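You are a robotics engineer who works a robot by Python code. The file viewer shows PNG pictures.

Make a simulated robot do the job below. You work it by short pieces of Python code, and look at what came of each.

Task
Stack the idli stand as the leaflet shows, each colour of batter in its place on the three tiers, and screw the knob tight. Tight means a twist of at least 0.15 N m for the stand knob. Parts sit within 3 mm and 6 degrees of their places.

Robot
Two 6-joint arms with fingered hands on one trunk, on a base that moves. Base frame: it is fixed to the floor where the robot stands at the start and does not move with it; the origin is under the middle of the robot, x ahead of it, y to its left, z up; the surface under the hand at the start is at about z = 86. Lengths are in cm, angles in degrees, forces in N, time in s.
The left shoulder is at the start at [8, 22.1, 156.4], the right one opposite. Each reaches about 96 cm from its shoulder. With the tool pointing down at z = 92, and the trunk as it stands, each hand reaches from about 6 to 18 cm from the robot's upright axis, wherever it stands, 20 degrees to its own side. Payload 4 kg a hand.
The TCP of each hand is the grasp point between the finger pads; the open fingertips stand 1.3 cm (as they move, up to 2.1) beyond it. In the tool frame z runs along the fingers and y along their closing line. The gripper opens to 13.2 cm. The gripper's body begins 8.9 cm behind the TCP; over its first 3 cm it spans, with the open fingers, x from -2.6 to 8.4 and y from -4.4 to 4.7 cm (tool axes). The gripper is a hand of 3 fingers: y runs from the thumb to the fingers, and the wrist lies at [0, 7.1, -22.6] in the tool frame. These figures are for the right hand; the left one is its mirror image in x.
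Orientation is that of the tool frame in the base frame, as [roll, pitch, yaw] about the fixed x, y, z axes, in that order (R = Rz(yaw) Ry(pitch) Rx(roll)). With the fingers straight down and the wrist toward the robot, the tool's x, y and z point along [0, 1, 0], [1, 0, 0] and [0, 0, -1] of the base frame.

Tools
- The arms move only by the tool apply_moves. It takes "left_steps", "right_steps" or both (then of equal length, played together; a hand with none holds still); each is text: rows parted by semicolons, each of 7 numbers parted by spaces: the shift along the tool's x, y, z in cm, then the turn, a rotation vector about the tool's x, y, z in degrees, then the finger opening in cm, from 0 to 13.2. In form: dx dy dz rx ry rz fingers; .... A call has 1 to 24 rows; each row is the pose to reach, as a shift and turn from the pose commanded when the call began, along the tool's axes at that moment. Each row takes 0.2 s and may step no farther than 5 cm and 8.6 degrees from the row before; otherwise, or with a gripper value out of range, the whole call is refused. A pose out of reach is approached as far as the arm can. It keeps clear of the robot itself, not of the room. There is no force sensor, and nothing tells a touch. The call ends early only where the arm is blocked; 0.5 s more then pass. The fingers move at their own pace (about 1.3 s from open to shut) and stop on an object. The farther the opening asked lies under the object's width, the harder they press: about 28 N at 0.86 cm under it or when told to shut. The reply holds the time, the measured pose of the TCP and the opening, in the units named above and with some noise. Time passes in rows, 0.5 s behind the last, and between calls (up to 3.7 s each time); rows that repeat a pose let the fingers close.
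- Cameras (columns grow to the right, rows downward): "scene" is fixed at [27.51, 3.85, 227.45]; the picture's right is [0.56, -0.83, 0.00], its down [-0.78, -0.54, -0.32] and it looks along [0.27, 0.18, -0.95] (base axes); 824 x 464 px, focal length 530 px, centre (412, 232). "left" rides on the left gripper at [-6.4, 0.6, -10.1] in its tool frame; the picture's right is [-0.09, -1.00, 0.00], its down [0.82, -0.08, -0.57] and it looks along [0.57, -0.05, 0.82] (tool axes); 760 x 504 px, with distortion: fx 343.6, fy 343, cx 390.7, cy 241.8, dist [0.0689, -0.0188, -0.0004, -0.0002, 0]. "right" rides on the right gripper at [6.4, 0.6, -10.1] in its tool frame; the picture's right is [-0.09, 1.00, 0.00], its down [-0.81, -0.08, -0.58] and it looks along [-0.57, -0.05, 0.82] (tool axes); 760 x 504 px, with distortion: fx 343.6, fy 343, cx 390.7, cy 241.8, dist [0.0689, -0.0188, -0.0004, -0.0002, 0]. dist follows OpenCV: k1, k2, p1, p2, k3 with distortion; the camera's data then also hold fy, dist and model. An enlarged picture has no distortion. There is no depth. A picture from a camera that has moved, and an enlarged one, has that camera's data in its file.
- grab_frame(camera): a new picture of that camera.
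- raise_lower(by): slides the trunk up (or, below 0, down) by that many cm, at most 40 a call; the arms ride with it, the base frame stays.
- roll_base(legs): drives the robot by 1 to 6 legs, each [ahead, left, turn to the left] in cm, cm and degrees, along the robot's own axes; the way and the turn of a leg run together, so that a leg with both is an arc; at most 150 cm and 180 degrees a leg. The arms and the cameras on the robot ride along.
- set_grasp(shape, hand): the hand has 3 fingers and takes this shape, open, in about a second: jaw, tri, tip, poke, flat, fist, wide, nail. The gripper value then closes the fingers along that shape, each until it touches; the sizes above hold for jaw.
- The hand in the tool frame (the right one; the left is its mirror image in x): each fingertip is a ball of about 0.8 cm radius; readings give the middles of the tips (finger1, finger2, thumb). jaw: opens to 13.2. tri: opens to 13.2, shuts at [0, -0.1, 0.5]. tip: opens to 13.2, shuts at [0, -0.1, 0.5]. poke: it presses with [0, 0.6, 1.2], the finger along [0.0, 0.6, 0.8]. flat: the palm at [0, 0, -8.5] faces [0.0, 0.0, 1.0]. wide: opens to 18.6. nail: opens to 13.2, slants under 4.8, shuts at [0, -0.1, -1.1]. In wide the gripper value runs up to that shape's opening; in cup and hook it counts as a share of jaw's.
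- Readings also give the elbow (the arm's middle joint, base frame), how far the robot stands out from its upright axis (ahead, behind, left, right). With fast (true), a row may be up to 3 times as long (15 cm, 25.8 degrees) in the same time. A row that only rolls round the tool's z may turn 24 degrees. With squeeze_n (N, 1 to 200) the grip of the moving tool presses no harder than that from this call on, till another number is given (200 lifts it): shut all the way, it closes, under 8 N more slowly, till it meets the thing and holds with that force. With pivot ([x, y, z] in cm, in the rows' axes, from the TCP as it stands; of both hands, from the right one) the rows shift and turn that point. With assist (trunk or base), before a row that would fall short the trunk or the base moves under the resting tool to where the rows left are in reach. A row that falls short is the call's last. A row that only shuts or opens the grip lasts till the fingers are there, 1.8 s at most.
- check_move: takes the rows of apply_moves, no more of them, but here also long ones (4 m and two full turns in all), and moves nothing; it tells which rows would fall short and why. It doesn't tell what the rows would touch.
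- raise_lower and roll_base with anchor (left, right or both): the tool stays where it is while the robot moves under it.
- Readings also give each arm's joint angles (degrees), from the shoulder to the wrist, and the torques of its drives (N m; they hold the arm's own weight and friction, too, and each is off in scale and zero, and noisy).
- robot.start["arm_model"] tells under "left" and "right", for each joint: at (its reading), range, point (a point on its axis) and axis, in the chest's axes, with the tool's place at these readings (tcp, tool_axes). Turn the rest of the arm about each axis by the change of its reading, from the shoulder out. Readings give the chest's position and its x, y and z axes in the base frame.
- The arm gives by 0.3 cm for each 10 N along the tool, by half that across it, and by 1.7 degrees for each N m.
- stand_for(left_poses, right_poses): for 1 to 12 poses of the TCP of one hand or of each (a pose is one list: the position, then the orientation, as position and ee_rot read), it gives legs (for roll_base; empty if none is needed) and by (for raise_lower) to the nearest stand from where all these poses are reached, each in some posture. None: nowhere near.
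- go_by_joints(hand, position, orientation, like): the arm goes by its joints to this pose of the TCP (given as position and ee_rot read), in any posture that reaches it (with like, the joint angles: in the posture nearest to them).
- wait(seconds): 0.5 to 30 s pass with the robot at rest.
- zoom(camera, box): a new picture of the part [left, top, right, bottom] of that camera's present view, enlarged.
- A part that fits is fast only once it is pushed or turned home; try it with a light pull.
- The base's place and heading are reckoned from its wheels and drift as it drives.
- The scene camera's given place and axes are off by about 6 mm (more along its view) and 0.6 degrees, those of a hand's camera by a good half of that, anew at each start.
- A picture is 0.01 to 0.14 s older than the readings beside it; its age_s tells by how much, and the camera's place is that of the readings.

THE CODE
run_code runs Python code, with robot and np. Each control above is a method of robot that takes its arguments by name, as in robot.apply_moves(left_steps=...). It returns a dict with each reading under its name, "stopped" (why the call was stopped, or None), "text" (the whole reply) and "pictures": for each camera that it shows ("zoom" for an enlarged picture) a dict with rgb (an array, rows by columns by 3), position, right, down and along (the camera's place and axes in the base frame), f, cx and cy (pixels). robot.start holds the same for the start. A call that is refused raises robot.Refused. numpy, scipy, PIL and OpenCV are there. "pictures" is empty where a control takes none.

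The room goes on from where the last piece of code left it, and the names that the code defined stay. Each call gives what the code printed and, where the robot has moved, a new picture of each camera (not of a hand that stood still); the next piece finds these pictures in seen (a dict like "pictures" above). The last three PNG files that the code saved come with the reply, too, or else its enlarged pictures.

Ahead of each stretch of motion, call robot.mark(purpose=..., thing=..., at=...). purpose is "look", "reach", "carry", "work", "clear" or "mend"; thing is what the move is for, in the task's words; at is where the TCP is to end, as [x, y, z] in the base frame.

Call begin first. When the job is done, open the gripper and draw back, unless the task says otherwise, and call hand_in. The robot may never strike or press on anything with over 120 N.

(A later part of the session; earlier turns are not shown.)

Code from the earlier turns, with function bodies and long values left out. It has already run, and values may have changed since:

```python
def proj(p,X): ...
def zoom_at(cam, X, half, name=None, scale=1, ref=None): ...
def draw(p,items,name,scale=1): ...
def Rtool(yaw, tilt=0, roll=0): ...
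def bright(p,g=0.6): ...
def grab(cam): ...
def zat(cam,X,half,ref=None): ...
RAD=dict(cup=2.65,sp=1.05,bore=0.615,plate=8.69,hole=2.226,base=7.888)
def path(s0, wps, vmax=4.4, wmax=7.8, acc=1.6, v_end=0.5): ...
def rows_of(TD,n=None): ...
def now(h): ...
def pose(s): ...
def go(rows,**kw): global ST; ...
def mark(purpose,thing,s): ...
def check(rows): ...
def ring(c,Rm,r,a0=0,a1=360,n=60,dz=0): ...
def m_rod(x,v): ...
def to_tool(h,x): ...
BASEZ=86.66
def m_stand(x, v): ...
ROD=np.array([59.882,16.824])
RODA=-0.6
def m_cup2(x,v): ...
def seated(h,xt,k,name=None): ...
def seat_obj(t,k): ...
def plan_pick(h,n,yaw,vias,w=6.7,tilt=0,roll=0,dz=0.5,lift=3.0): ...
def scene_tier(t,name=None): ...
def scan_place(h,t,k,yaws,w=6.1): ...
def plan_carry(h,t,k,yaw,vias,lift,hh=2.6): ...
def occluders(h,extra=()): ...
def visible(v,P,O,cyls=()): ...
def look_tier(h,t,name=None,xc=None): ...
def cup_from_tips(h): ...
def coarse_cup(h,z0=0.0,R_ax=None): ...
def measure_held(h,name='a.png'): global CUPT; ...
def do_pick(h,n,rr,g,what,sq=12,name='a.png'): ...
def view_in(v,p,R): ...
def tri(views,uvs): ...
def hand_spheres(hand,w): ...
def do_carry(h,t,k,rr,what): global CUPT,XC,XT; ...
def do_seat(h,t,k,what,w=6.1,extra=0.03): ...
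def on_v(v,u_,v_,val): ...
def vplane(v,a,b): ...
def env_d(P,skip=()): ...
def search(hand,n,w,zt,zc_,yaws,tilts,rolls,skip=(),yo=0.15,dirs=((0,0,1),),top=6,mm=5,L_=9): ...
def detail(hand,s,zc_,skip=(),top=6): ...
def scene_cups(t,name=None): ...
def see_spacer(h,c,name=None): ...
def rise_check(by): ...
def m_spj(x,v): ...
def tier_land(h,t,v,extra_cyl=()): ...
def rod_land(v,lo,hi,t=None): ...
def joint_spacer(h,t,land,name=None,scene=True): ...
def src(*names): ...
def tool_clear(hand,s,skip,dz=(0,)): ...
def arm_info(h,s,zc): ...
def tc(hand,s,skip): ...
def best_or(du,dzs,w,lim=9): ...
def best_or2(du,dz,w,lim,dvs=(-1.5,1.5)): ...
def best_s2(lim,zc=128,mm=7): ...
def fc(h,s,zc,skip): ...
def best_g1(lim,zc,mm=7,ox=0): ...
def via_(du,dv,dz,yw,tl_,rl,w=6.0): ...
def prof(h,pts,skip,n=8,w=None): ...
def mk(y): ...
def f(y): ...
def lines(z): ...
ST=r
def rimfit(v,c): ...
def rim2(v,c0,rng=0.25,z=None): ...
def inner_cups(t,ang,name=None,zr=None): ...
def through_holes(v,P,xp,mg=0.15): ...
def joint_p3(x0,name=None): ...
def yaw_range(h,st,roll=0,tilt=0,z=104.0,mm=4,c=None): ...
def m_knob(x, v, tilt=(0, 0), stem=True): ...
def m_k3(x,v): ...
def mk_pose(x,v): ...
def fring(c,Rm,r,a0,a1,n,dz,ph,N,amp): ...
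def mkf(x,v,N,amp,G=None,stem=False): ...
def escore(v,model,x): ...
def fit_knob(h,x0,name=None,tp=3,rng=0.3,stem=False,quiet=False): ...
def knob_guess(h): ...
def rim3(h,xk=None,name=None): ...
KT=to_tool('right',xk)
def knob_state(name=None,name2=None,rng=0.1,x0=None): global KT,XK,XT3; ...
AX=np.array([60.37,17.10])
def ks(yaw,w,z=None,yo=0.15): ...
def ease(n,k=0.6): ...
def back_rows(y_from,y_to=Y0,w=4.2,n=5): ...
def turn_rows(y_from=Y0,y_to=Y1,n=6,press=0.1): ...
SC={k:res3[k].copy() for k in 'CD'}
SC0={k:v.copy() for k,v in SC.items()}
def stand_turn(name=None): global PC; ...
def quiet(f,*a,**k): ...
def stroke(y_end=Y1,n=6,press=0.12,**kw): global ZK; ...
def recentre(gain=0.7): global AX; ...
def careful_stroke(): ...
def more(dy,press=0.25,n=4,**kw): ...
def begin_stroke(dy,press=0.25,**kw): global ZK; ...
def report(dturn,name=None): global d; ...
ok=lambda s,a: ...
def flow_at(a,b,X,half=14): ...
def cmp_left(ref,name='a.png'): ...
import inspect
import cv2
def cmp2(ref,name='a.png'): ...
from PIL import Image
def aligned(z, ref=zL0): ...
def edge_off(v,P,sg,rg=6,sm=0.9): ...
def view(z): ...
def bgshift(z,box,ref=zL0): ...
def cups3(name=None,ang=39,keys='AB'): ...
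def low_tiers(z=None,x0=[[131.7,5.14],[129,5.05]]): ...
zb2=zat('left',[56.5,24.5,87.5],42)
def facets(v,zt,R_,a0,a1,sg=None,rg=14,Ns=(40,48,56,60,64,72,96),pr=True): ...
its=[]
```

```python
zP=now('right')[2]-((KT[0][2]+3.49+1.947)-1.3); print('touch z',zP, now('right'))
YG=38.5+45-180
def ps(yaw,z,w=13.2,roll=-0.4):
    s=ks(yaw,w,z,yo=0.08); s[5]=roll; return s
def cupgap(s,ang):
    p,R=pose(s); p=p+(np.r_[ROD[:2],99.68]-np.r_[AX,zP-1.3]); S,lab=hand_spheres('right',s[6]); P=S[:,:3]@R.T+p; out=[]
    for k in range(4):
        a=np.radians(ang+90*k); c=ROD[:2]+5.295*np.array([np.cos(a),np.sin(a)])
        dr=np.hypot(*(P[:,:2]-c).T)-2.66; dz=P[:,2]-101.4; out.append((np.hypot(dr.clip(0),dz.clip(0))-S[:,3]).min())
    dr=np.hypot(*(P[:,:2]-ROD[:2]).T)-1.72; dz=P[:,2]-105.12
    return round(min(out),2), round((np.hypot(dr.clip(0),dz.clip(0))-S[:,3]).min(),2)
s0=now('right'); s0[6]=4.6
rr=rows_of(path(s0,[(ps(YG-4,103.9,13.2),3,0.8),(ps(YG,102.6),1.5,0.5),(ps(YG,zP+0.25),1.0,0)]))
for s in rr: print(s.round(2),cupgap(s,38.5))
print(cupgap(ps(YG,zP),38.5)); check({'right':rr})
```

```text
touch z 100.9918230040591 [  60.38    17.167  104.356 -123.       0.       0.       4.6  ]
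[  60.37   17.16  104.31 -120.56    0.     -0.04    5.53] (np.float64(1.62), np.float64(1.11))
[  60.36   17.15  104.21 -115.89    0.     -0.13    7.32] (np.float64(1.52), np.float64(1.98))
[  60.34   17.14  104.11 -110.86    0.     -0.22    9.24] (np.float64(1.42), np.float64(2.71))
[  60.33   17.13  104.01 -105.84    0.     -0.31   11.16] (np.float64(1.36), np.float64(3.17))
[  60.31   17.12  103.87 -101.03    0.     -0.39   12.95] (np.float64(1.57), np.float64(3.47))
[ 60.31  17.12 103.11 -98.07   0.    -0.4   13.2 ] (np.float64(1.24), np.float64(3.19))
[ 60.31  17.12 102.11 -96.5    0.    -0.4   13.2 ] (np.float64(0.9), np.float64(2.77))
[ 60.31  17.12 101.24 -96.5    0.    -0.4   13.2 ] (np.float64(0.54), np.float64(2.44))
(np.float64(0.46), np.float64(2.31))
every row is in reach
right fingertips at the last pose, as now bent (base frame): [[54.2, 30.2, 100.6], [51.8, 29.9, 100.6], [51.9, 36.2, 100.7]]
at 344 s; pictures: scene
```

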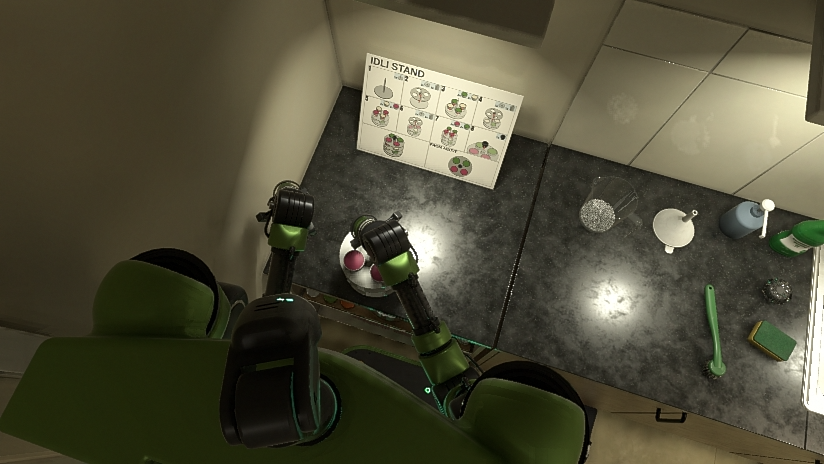

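```python
mark('mend','top plate',rr[-1]); r=go({'right':rr},squeeze_n=16); print(ST['right_joint torques'])
d=knob_state(None,'a.png',0.3,x0=np.r_[XK[:5],0]); stand_turn('b.png')
print('plate in tool',to_tool('right',np.r_[XT3[:5],0]))
```

```text
right t 346.0 at [ 59.897  16.736 101.065] [-96.484   0.197  -0.316] err [-0.41  -0.385 -0.177] [ 0.061 -0.206  0.016] grip 13.14 [[1.21, 7.48, 0.46], [-1.24, 7.44, 0.54], [0.06, -7.51, 0.36]] chest 155.74
[-0.83, 11.04, -0.09, 9.32, 0.42, 0.46, 0.21]
knob [ 59.934  16.782 104.94   -0.047  -0.187  12.236] rms 0.31 297 in tool (array([ 0.045, -0.028, -3.875]), array([ 0.   ,  0.005, -1.   ])) phase in tool 18.7 sd [0.   0.   0.   0.07 0.07 0.1 ]
plate [59.952 16.78  99.496  0.04  -0.206] shift [ 0.082 -0.021 -0.185] sd [0.01  0.007 0.008] 207
bottom - stud axis [-0.018 -0.021] over plate 1.955 | torques [-0.83, 11.04, -0.09, 9.32, 0.42, 0.46, 0.21] q [-40.6, 2.3, 0.0, 102.8, 26.4, -75.2, 137.4]
stand turned {'D': (-7.47, 0.13, 102), 'C': (-6.95, 0.13, 99)} centre moved [-0.067 -0.064]
plate in tool (array([ 0.044, -0.058,  1.569]), array([-0.   ,  0.007, -1.   ]))
at 346 s; pictures: scene, right, a.png, b.png
```

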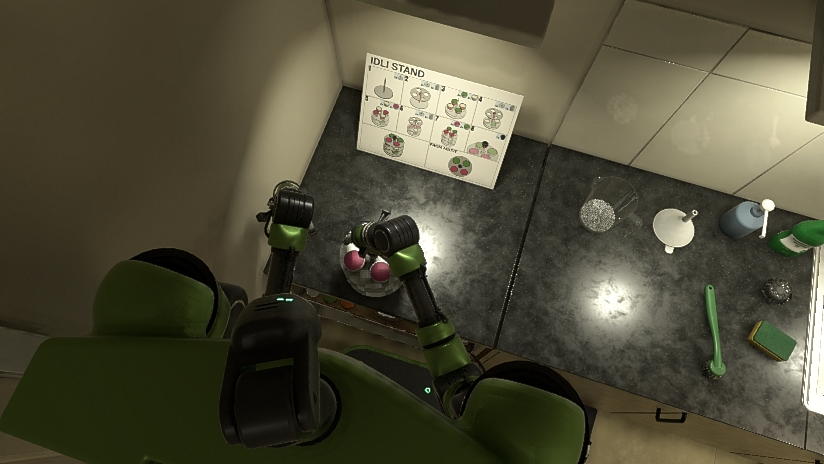

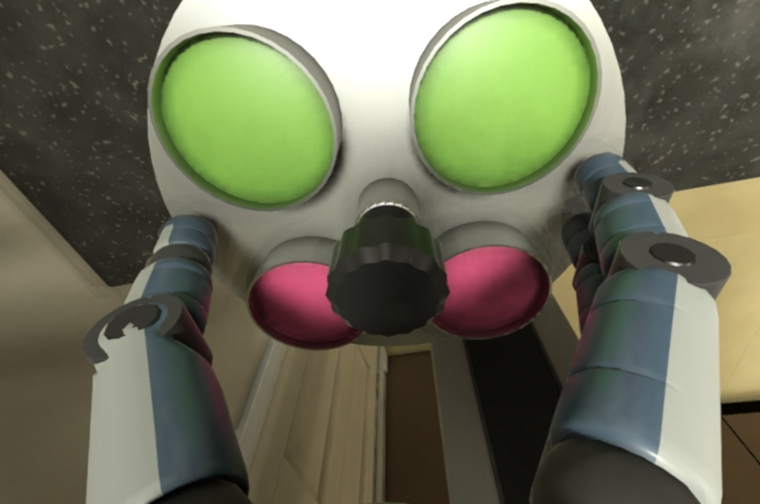

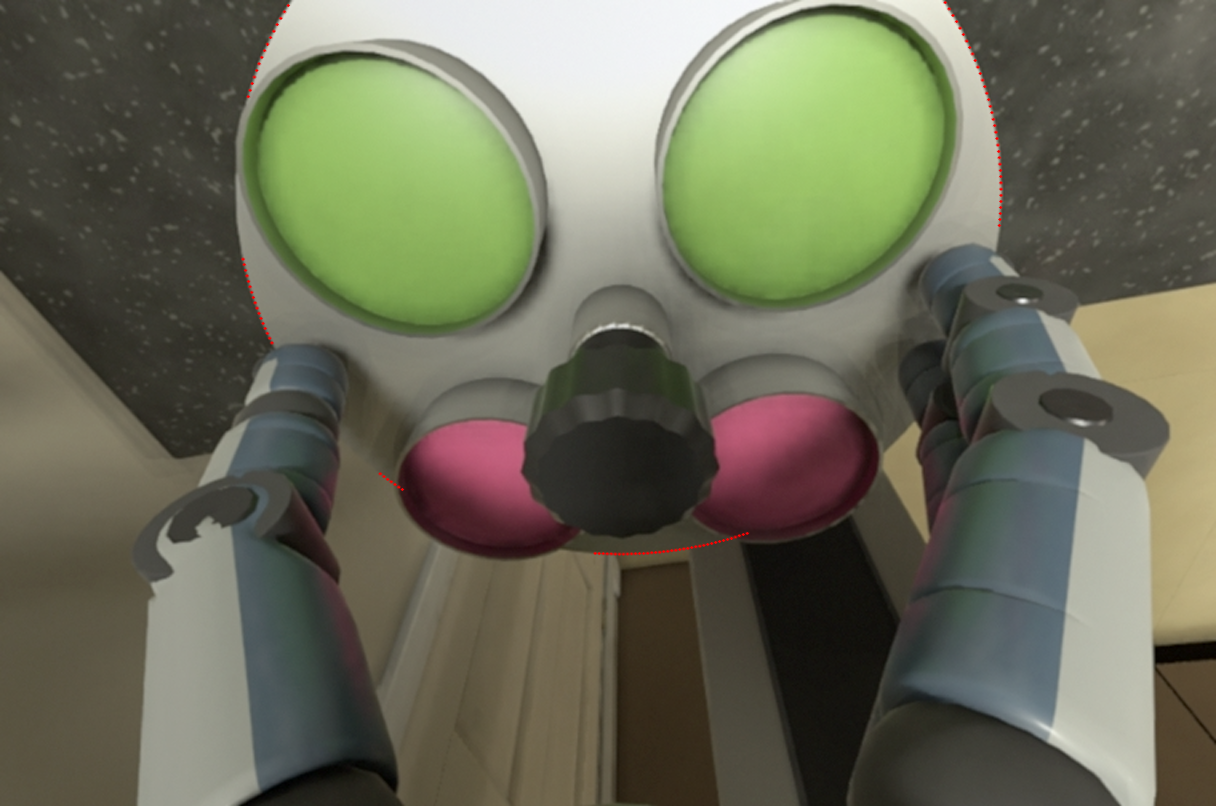

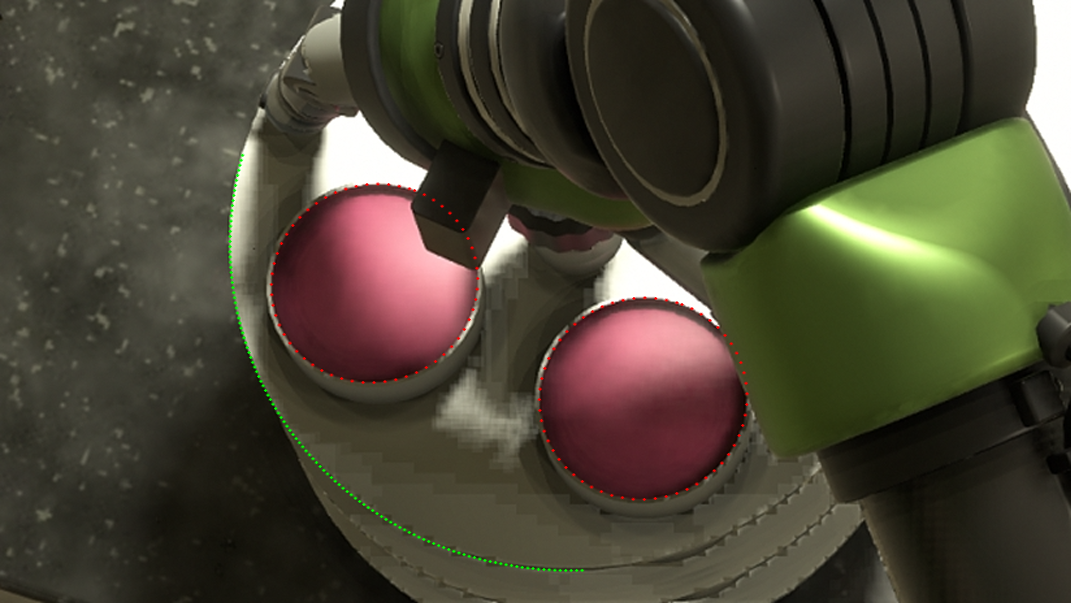

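```python
def base_angle():
    z=zat('left',[56.5,24.5,87.5],42); q,o=facets(z,BASEZ,7.888,102,141,1,rg=10,Ns=(64,),pr=False); q,o1=facets(z,89.72,8.69,105,136,-1,rg=10,Ns=(64,),pr=False)
    print('base phase',o,'T1 phase',o1); return o[0][2],o1[0][2]
zC=now('right')[2]-0.27; PR=0.5
rr=np.array([ps(YG,zC-0.05),ps(YG,zC-0.35),ps(YG+0.2,zC-PR)]+[ps(YG+0.2+3.8*f,zC-PR) for f in np.linspace(0,1,8)[1:]])
mark('mend','top plate',rr[-1]); r=go({'right':rr}); print(ST['right_joint torques'])
d=knob_state(None,None,0.2,x0=np.r_[XK[:5],0]); stand_turn('b.png'); print('plate in tool',to_tool('right',np.r_[XT3[:5],0]))
base_angle(); z7=low_tiers(None,[[132.2,5.14],[130.5,5.05]])
```

```text
right t 348.3 at [ 59.681  16.871 100.77 ] [-92.51    0.192   0.138] err [-0.621 -0.25   0.298] [ 0.529 -0.216 -0.009] grip 13.14 [[1.21, 7.48, 0.46], [-1.21, 7.49, 0.51], [0.06, -7.51, 0.36]] chest 155.89
[-0.67, 7.82, -0.42, 5.13, -0.21, 0.11, 0.14]
knob [ 59.772  16.775 105.068   0.035  -0.25   14.218] rms 0.35 317 in tool (array([ 0.11 ,  0.082, -4.298]), array([-0.001, -0.002, -1.   ])) phase in tool 16.7 sd [0.   0.   0.   0.07 0.06 0.1 ]
plate [59.792 16.783 99.623  0.043 -0.185] shift [-0.078 -0.018 -0.057] sd [0.011 0.007 0.01 ] 180
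bottom - stud axis [-0.016 -0.026] over plate 1.955 | torques [-0.67, 7.82, -0.42, 5.13, -0.21, 0.11, 0.14] q [-40.1, 2.7, 0.0, 101.5, 28.9, -76.1, 133.0]
stand turned {'D': (-5.58, 0.1, 99), 'C': (-5.23, 0.16, 106)} centre moved [-0.059 -0.066]
plate in tool (array([0.111, 0.086, 1.148]), array([ 0.   , -0.002, -1.   ]))
base phase [(64, np.float64(0.002), np.float64(4.8))] T1 phase [(64, np.float64(0.002), np.float64(2.9))]
T1,T2 [42.39  5.17  0.13 39.75  5.07  0.14] sway [ 2.8 -1.4]
at 348 s; pictures: scene, right, b.png
```

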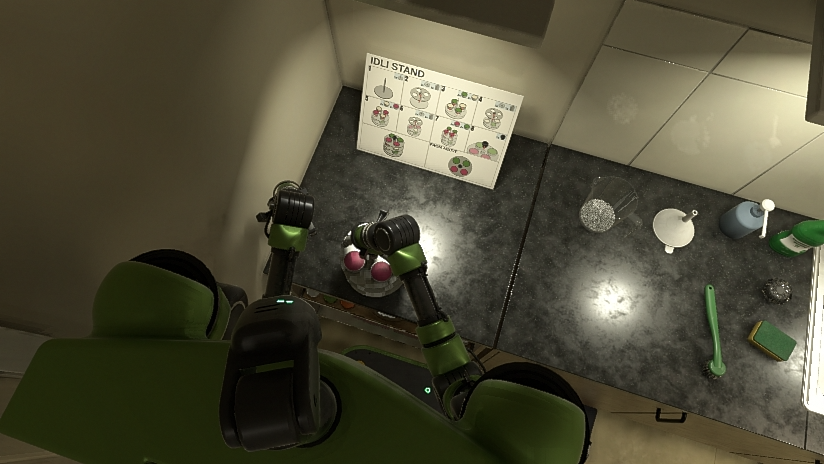

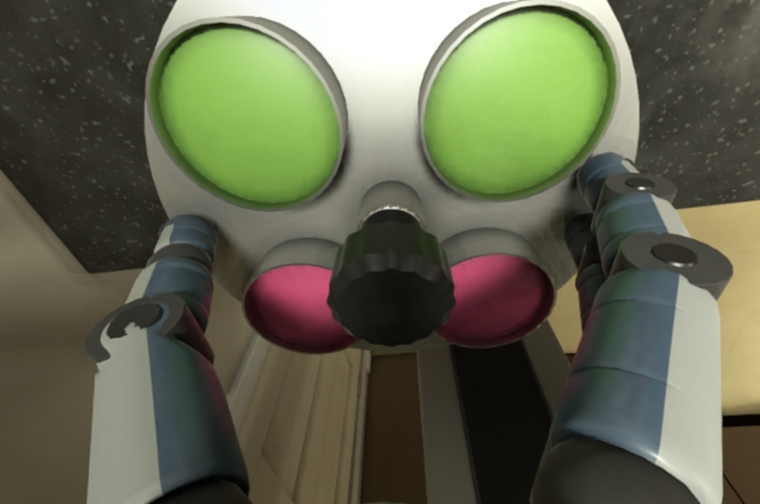

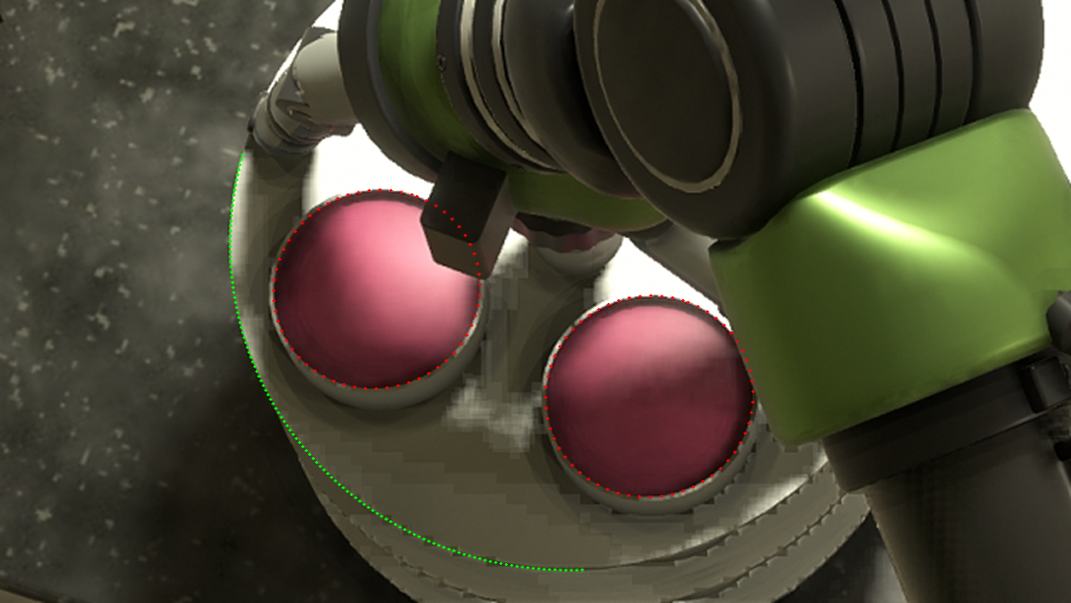

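```python
def pp(yaw,dr,dz):
    s=ps(yaw,zC-PR-dz); R0=Rtool(*s[3:6]); W=s[:3]+R0@[0,7.1,-22.6]; s[5]+=dr; s[:3]=W-Rtool(*s[3:6])@[0,7.1,-22.6]; return s
y0=now('right')[3]; print(cupgap(ps(YG+4,zP),38.5))
rr=np.array([pp(y0,-0.7,0.1),pp(y0+0.1,-1.4,0.2)]+[pp(y0+0.1+3.4*f,-1.4,0.2) for f in np.linspace(0,1,11)[1:]]); print(rr[[0,1,-1]].round(2))
mark('mend','top plate',rr[-1]); r=go({'right':rr}); print(ST['right_joint torques'])
d=knob_state(None,None,0.3,x0=np.r_[XK[:5],0]); stand_turn(); print('plate in tool',to_tool('right',np.r_[XT3[:5],0]))
base_angle(); z8=low_tiers(None,[[132.7,5.14],[131.5,5.05]])
```

```text
(np.float64(0.11), np.float64(2.31))
[[ 60.29  16.84 100.29 -92.5    0.    -1.1   13.2 ]
 [ 60.28  16.57 100.11 -92.4    0.    -1.8   13.2 ]
 [ 60.31  16.57 100.11 -89.     0.    -1.8   13.2 ]]
right t 351.0 at [ 59.816  16.347 100.687] [-88.902   0.228  -0.811] err [-0.491 -0.219  0.578] [ 0.993 -0.21   0.1  ] grip 13.14 [[1.2, 7.5, 0.47], [-1.21, 7.49, 0.51], [0.06, -7.51, 0.36]] chest 155.79
[-1.44, 5.88, -0.76, 2.87, -0.42, -0.21, 0.05]
knob [ 59.863  16.858 105.013  -0.071  -0.133  14.998] rms 0.35 296 in tool (array([ 0.084, -0.448, -4.332]), array([ 0.002,  0.013, -1.   ])) phase in tool 13.9 sd [0.   0.   0.   0.07 0.07 0.1 ]
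plate [59.895 16.848 99.57  -0.512 -0.178] shift [ 0.026  0.047 -0.11 ] sd [0.012 0.018 0.013] 182
bottom - stud axis [-0.037 -0.015] over plate 1.953 | torques [-1.44, 5.88, -0.76, 2.87, -0.42, -0.21, 0.05] q [-39.5, 3.1, 0.0, 101.1, 30.0, -78.8, 129.5]
stand turned {'D': (-5.36, 0.16, 106), 'C': (-3.74, 0.18, 109)} centre moved [-0.034 -0.069]
plate in tool (array([ 0.094, -0.511,  1.11 ]), array([ 0.001,  0.005, -1.   ]))
base phase [(64, np.float64(0.0064), np.float64(1.7))] T1 phase [(64, np.float64(0.0019), np.float64(3.8))]
T1,T2 [43.7   5.17  0.14 40.8   5.12  0.23] sway [ 7.6 -4.7]
at 356 s; pictures: scene, right, 1749_zoom.png, 1752_zoom.png, 1754_zoom.png
```

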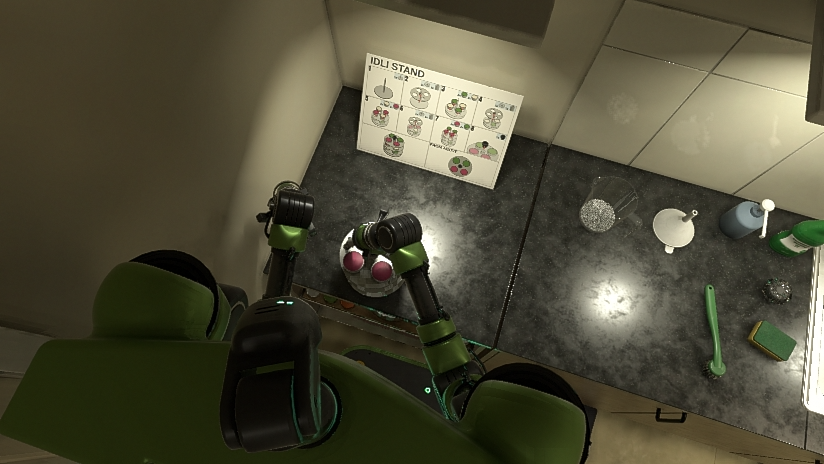

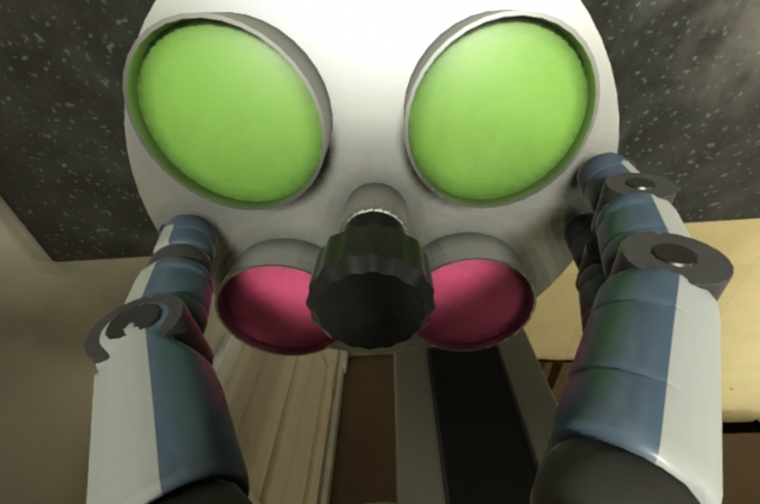

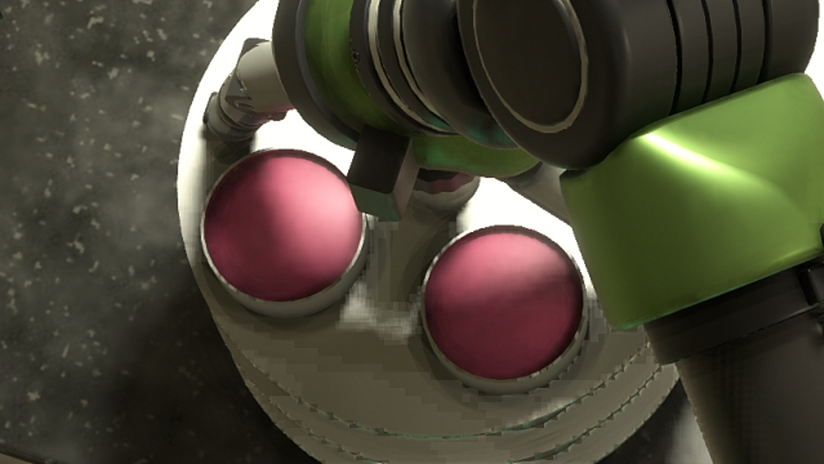

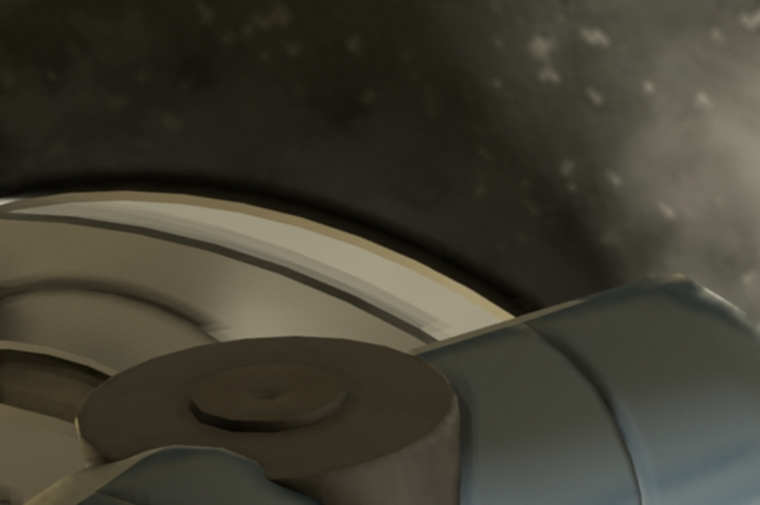

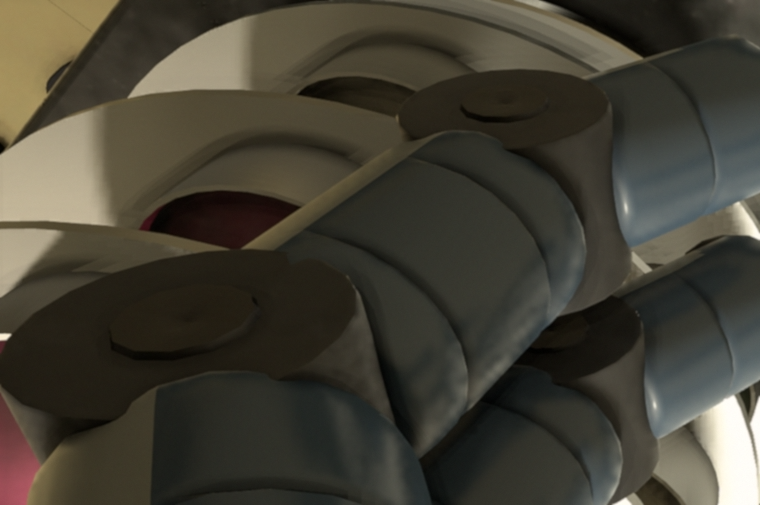

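```python
d=knob_state(None,'a.png',0.2,x0=np.r_[XK[:5],0]); stand_turn('b.png'); print('plate in tool',to_tool('right',np.r_[XT3[:5],0])); print(SC,SC0)
cups3('c.png',41,'AB')
```

```text
knob [ 59.906  17.096 105.02   -0.043  -0.129  17.942] rms 0.36 299 in tool (array([ 0.127, -0.699, -4.343]), array([ 0.002,  0.011, -1.   ])) phase in tool 16.8 sd [0.   0.   0.   0.07 0.07 0.1 ]
plate [59.94  17.108 99.574 -0.419 -0.189] shift [ 0.07   0.307 -0.106] sd [0.012 0.018 0.013] 187
bottom - stud axis [-0.038 -0.035] over plate 1.956 | torques [-1.44, 5.88, -0.76, 2.87, -0.42, -0.21, 0.05] q [-39.5, 3.1, 0.0, 101.1, 30.0, -78.8, 129.5]
stand turned {'D': (-0.78, 1.13, 53), 'C': (-1.56, 0.19, 98)} centre moved [0.011 0.2  ]
plate in tool (array([ 0.129, -0.786,  1.093]), array([ 0.001,  0.004, -1.   ]))
{'C': array([56.123, 13.341]), 'D': array([56.263, 20.837])} {'C': array([56.271, 13.101]), 'D': array([56.123, 20.369])}
A 1 [40.59  5.35  2.44] 0.22 113
A -1 [43.49  5.4   2.59] 0.79 146
B 1 [45.12  5.17  2.39] 0.71 163
B -1 [44.2   5.17  2.57] 0.3 147
at 364 s; pictures: a.png, b.png, c.png
```

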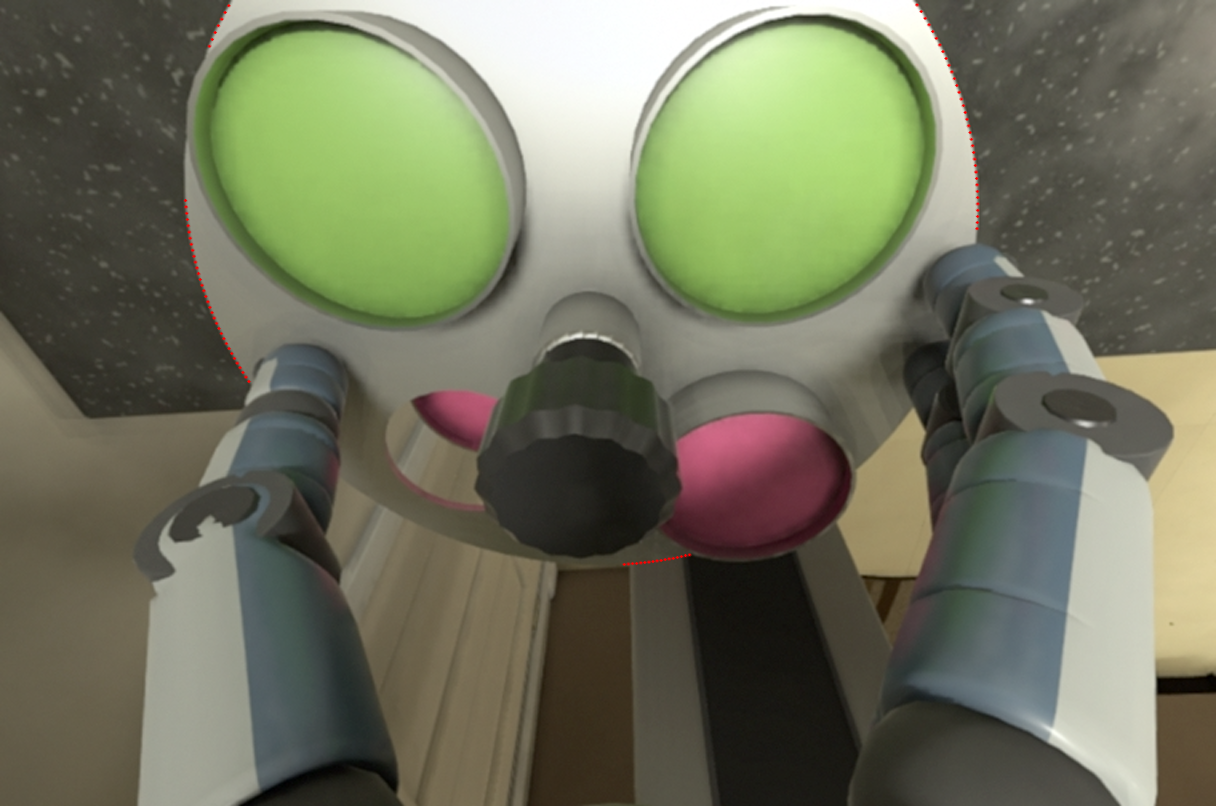

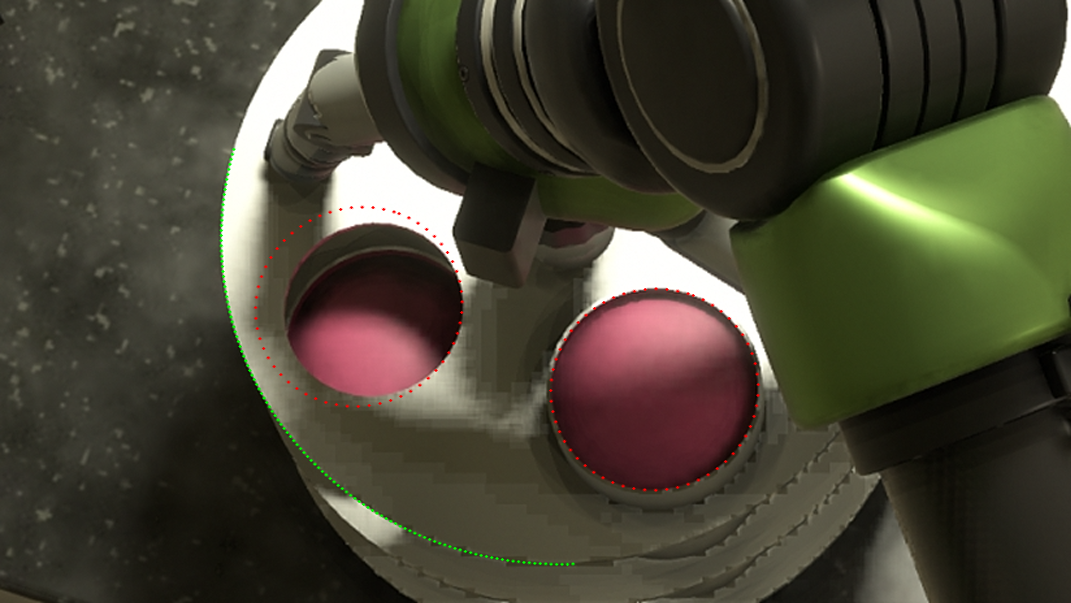

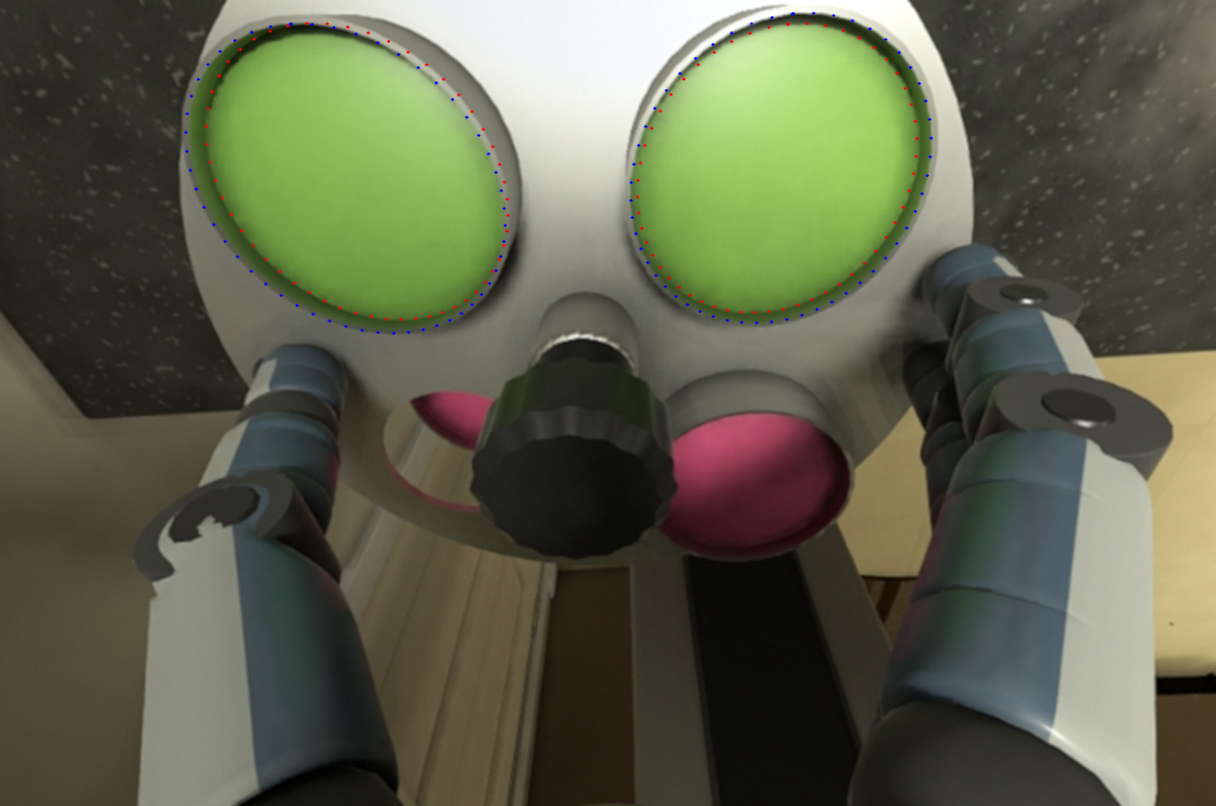

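```python
s0=now('right'); y=s0[3]
rr=np.array([pp(y,-0.7,-0.4),pp(y,0,-1.3),pp(y,0.2,-3.0),pp(y,0.4,-5.5),pp(y,0.4,-7.5),pp(y,0.4,-8.5)])
mark('mend','top plate',rr[-1]); r=go({'right':rr}); print(ST['right_joint torques'])
v=zat('scene',[59,17,93],70); Image.fromarray(cv2.resize(bright(v,0.6)['rgb'],None,fx=1.6,fy=1.6,interpolation=cv2.INTER_CUBIC)).save('a.png')
g=grab('left'); Image.fromarray(cv2.resize(bright(g,0.6)['rgb'],None,fx=1.6,fy=1.6,interpolation=cv2.INTER_CUBIC)).save('b.png')
```

```text
right t 366.1 at [ 59.674  16.892 108.88 ] [-88.896  -0.001  -0.01 ] err [-0.62  -0.387 -0.141] [-0.01   0.     0.104] grip 13.14 [[1.19, 7.37, 0.53], [-1.24, 7.38, 0.45], [0.06, -7.51, 0.36]] chest 155.77
[-1.28, 13.41, -0.43, 8.92, 0.41, 0.25, 0.28]
at 366 s; pictures: scene, right, a.png, b.png
```

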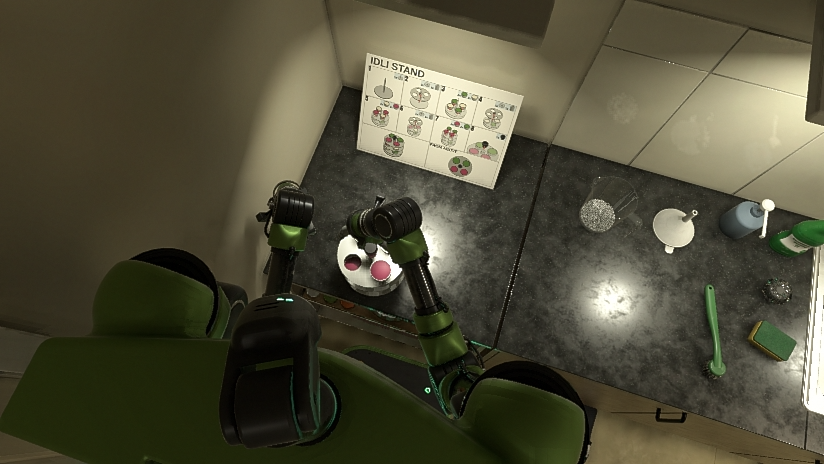

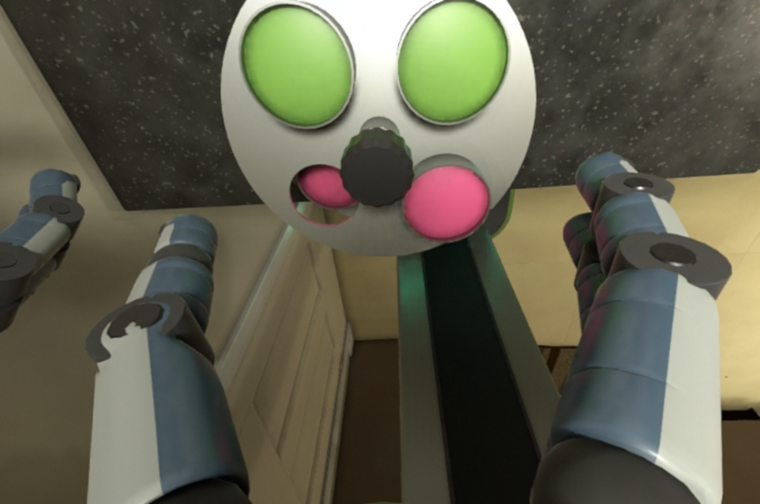

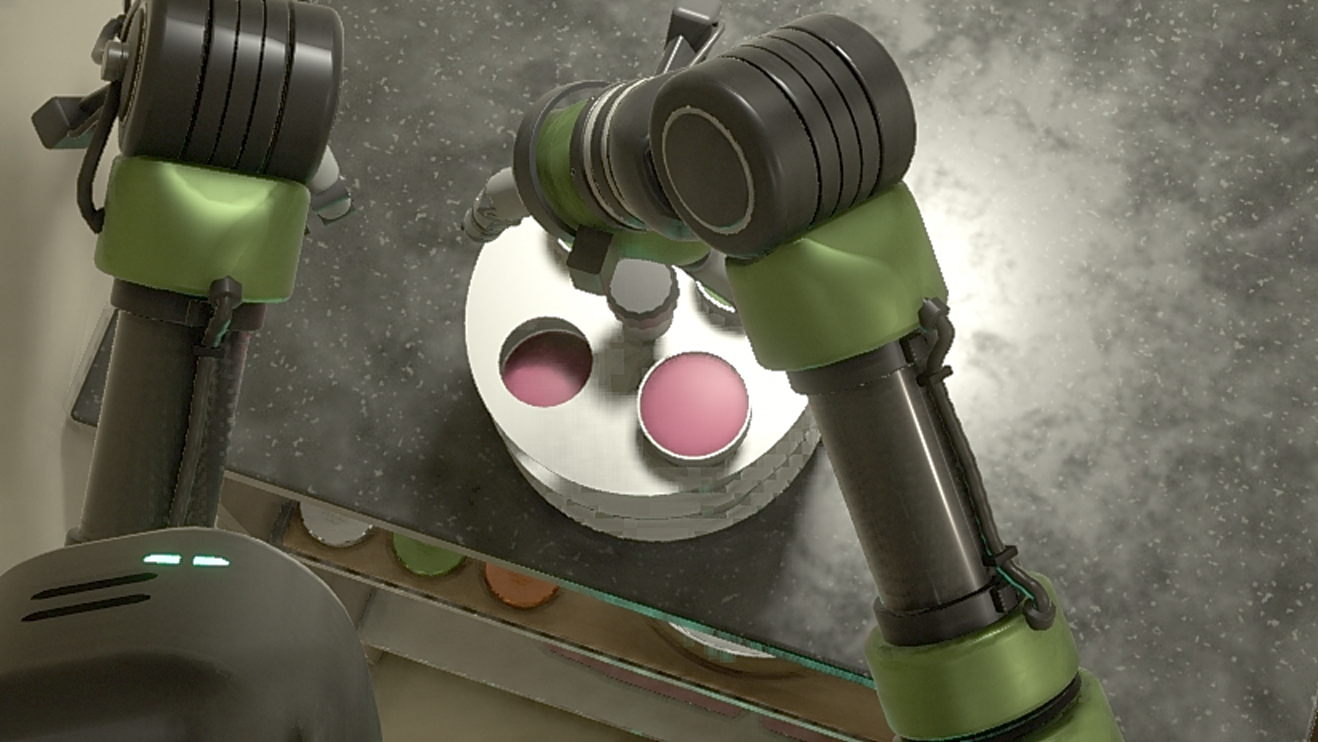

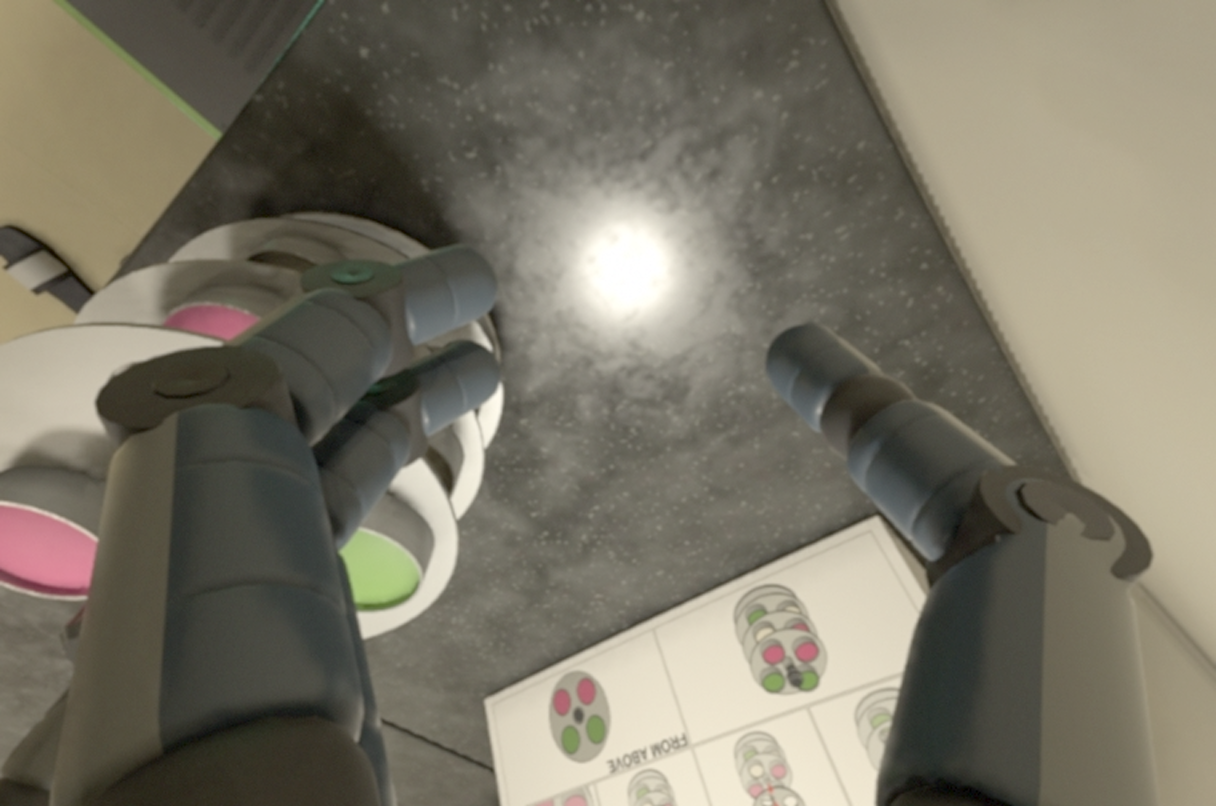

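```python
def pinkmask(im):
    im=im.astype(float); r,g,b=im[...,0],im[...,1],im[...,2]
    return (r>1.45*g)&(b>0.95*g)&(r>25)
from scipy import ndimage as ndi
for c in ('scene','left','right'):
    g=grab(c); m=ndi.binary_opening(pinkmask(g['rgb']),iterations=1); lab,n=ndi.label(m)
    print(c,[(tuple(np.round(ndi.center_of_mass(lab==i)[::-1])),int((lab==i).sum())) for i in range(1,n+1)])
    Image.fromarray(cv2.resize(bright(g,0.5)['rgb'],None,fx=2,fy=2,interpolation=cv2.INTER_CUBIC)).save(c+'.png')
```

```text
scene [((np.float64(396.0), np.float64(106.0)), 5), ((np.float64(456.0), np.float64(123.0)), 8), ((np.float64(388.0), np.float64(139.0)), 5), ((np.float64(396.0), np.float64(143.0)), 8), ((np.float64(453.0), np.float64(169.0)), 21), ((np.float64(464.0), np.float64(172.0)), 20), ((np.float64(351.0), np.float64(265.0)), 93), ((np.float64(380.0), np.float64(270.0)), 289)]
left [((np.float64(132.0), np.float64(200.0)), 794), ((np.float64(27.0), np.float64(346.0)), 2692), ((np.float64(500.0), np.float64(391.0)), 11), ((np.float64(504.0), np.float64(407.0)), 114), ((np.float64(483.0), np.float64(409.0)), 105), ((np.float64(366.0), np.float64(432.0)), 120), ((np.float64(351.0), np.float64(438.0)), 108), ((np.float64(486.0), np.float64(482.0)), 14), ((np.float64(472.0), np.float64(494.0)), 8), ((np.float64(360.0), np.float64(501.0)), 38)]
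right [((np.float64(325.0), np.float64(187.0)), 1700), ((np.float64(446.0), np.float64(203.0)), 5081), ((np.float64(587.0), np.float64(197.0)), 26), ((np.float64(566.0), np.float64(233.0)), 37), ((np.float64(601.0), np.float64(237.0)), 81), ((np.float64(584.0), np.float64(288.0)), 12), ((np.float64(595.0), np.float64(321.0)), 31), ((np.float64(590.0), np.float64(333.0)), 5)]
at 366 s; pictures: scene.png, left.png, right.png
```

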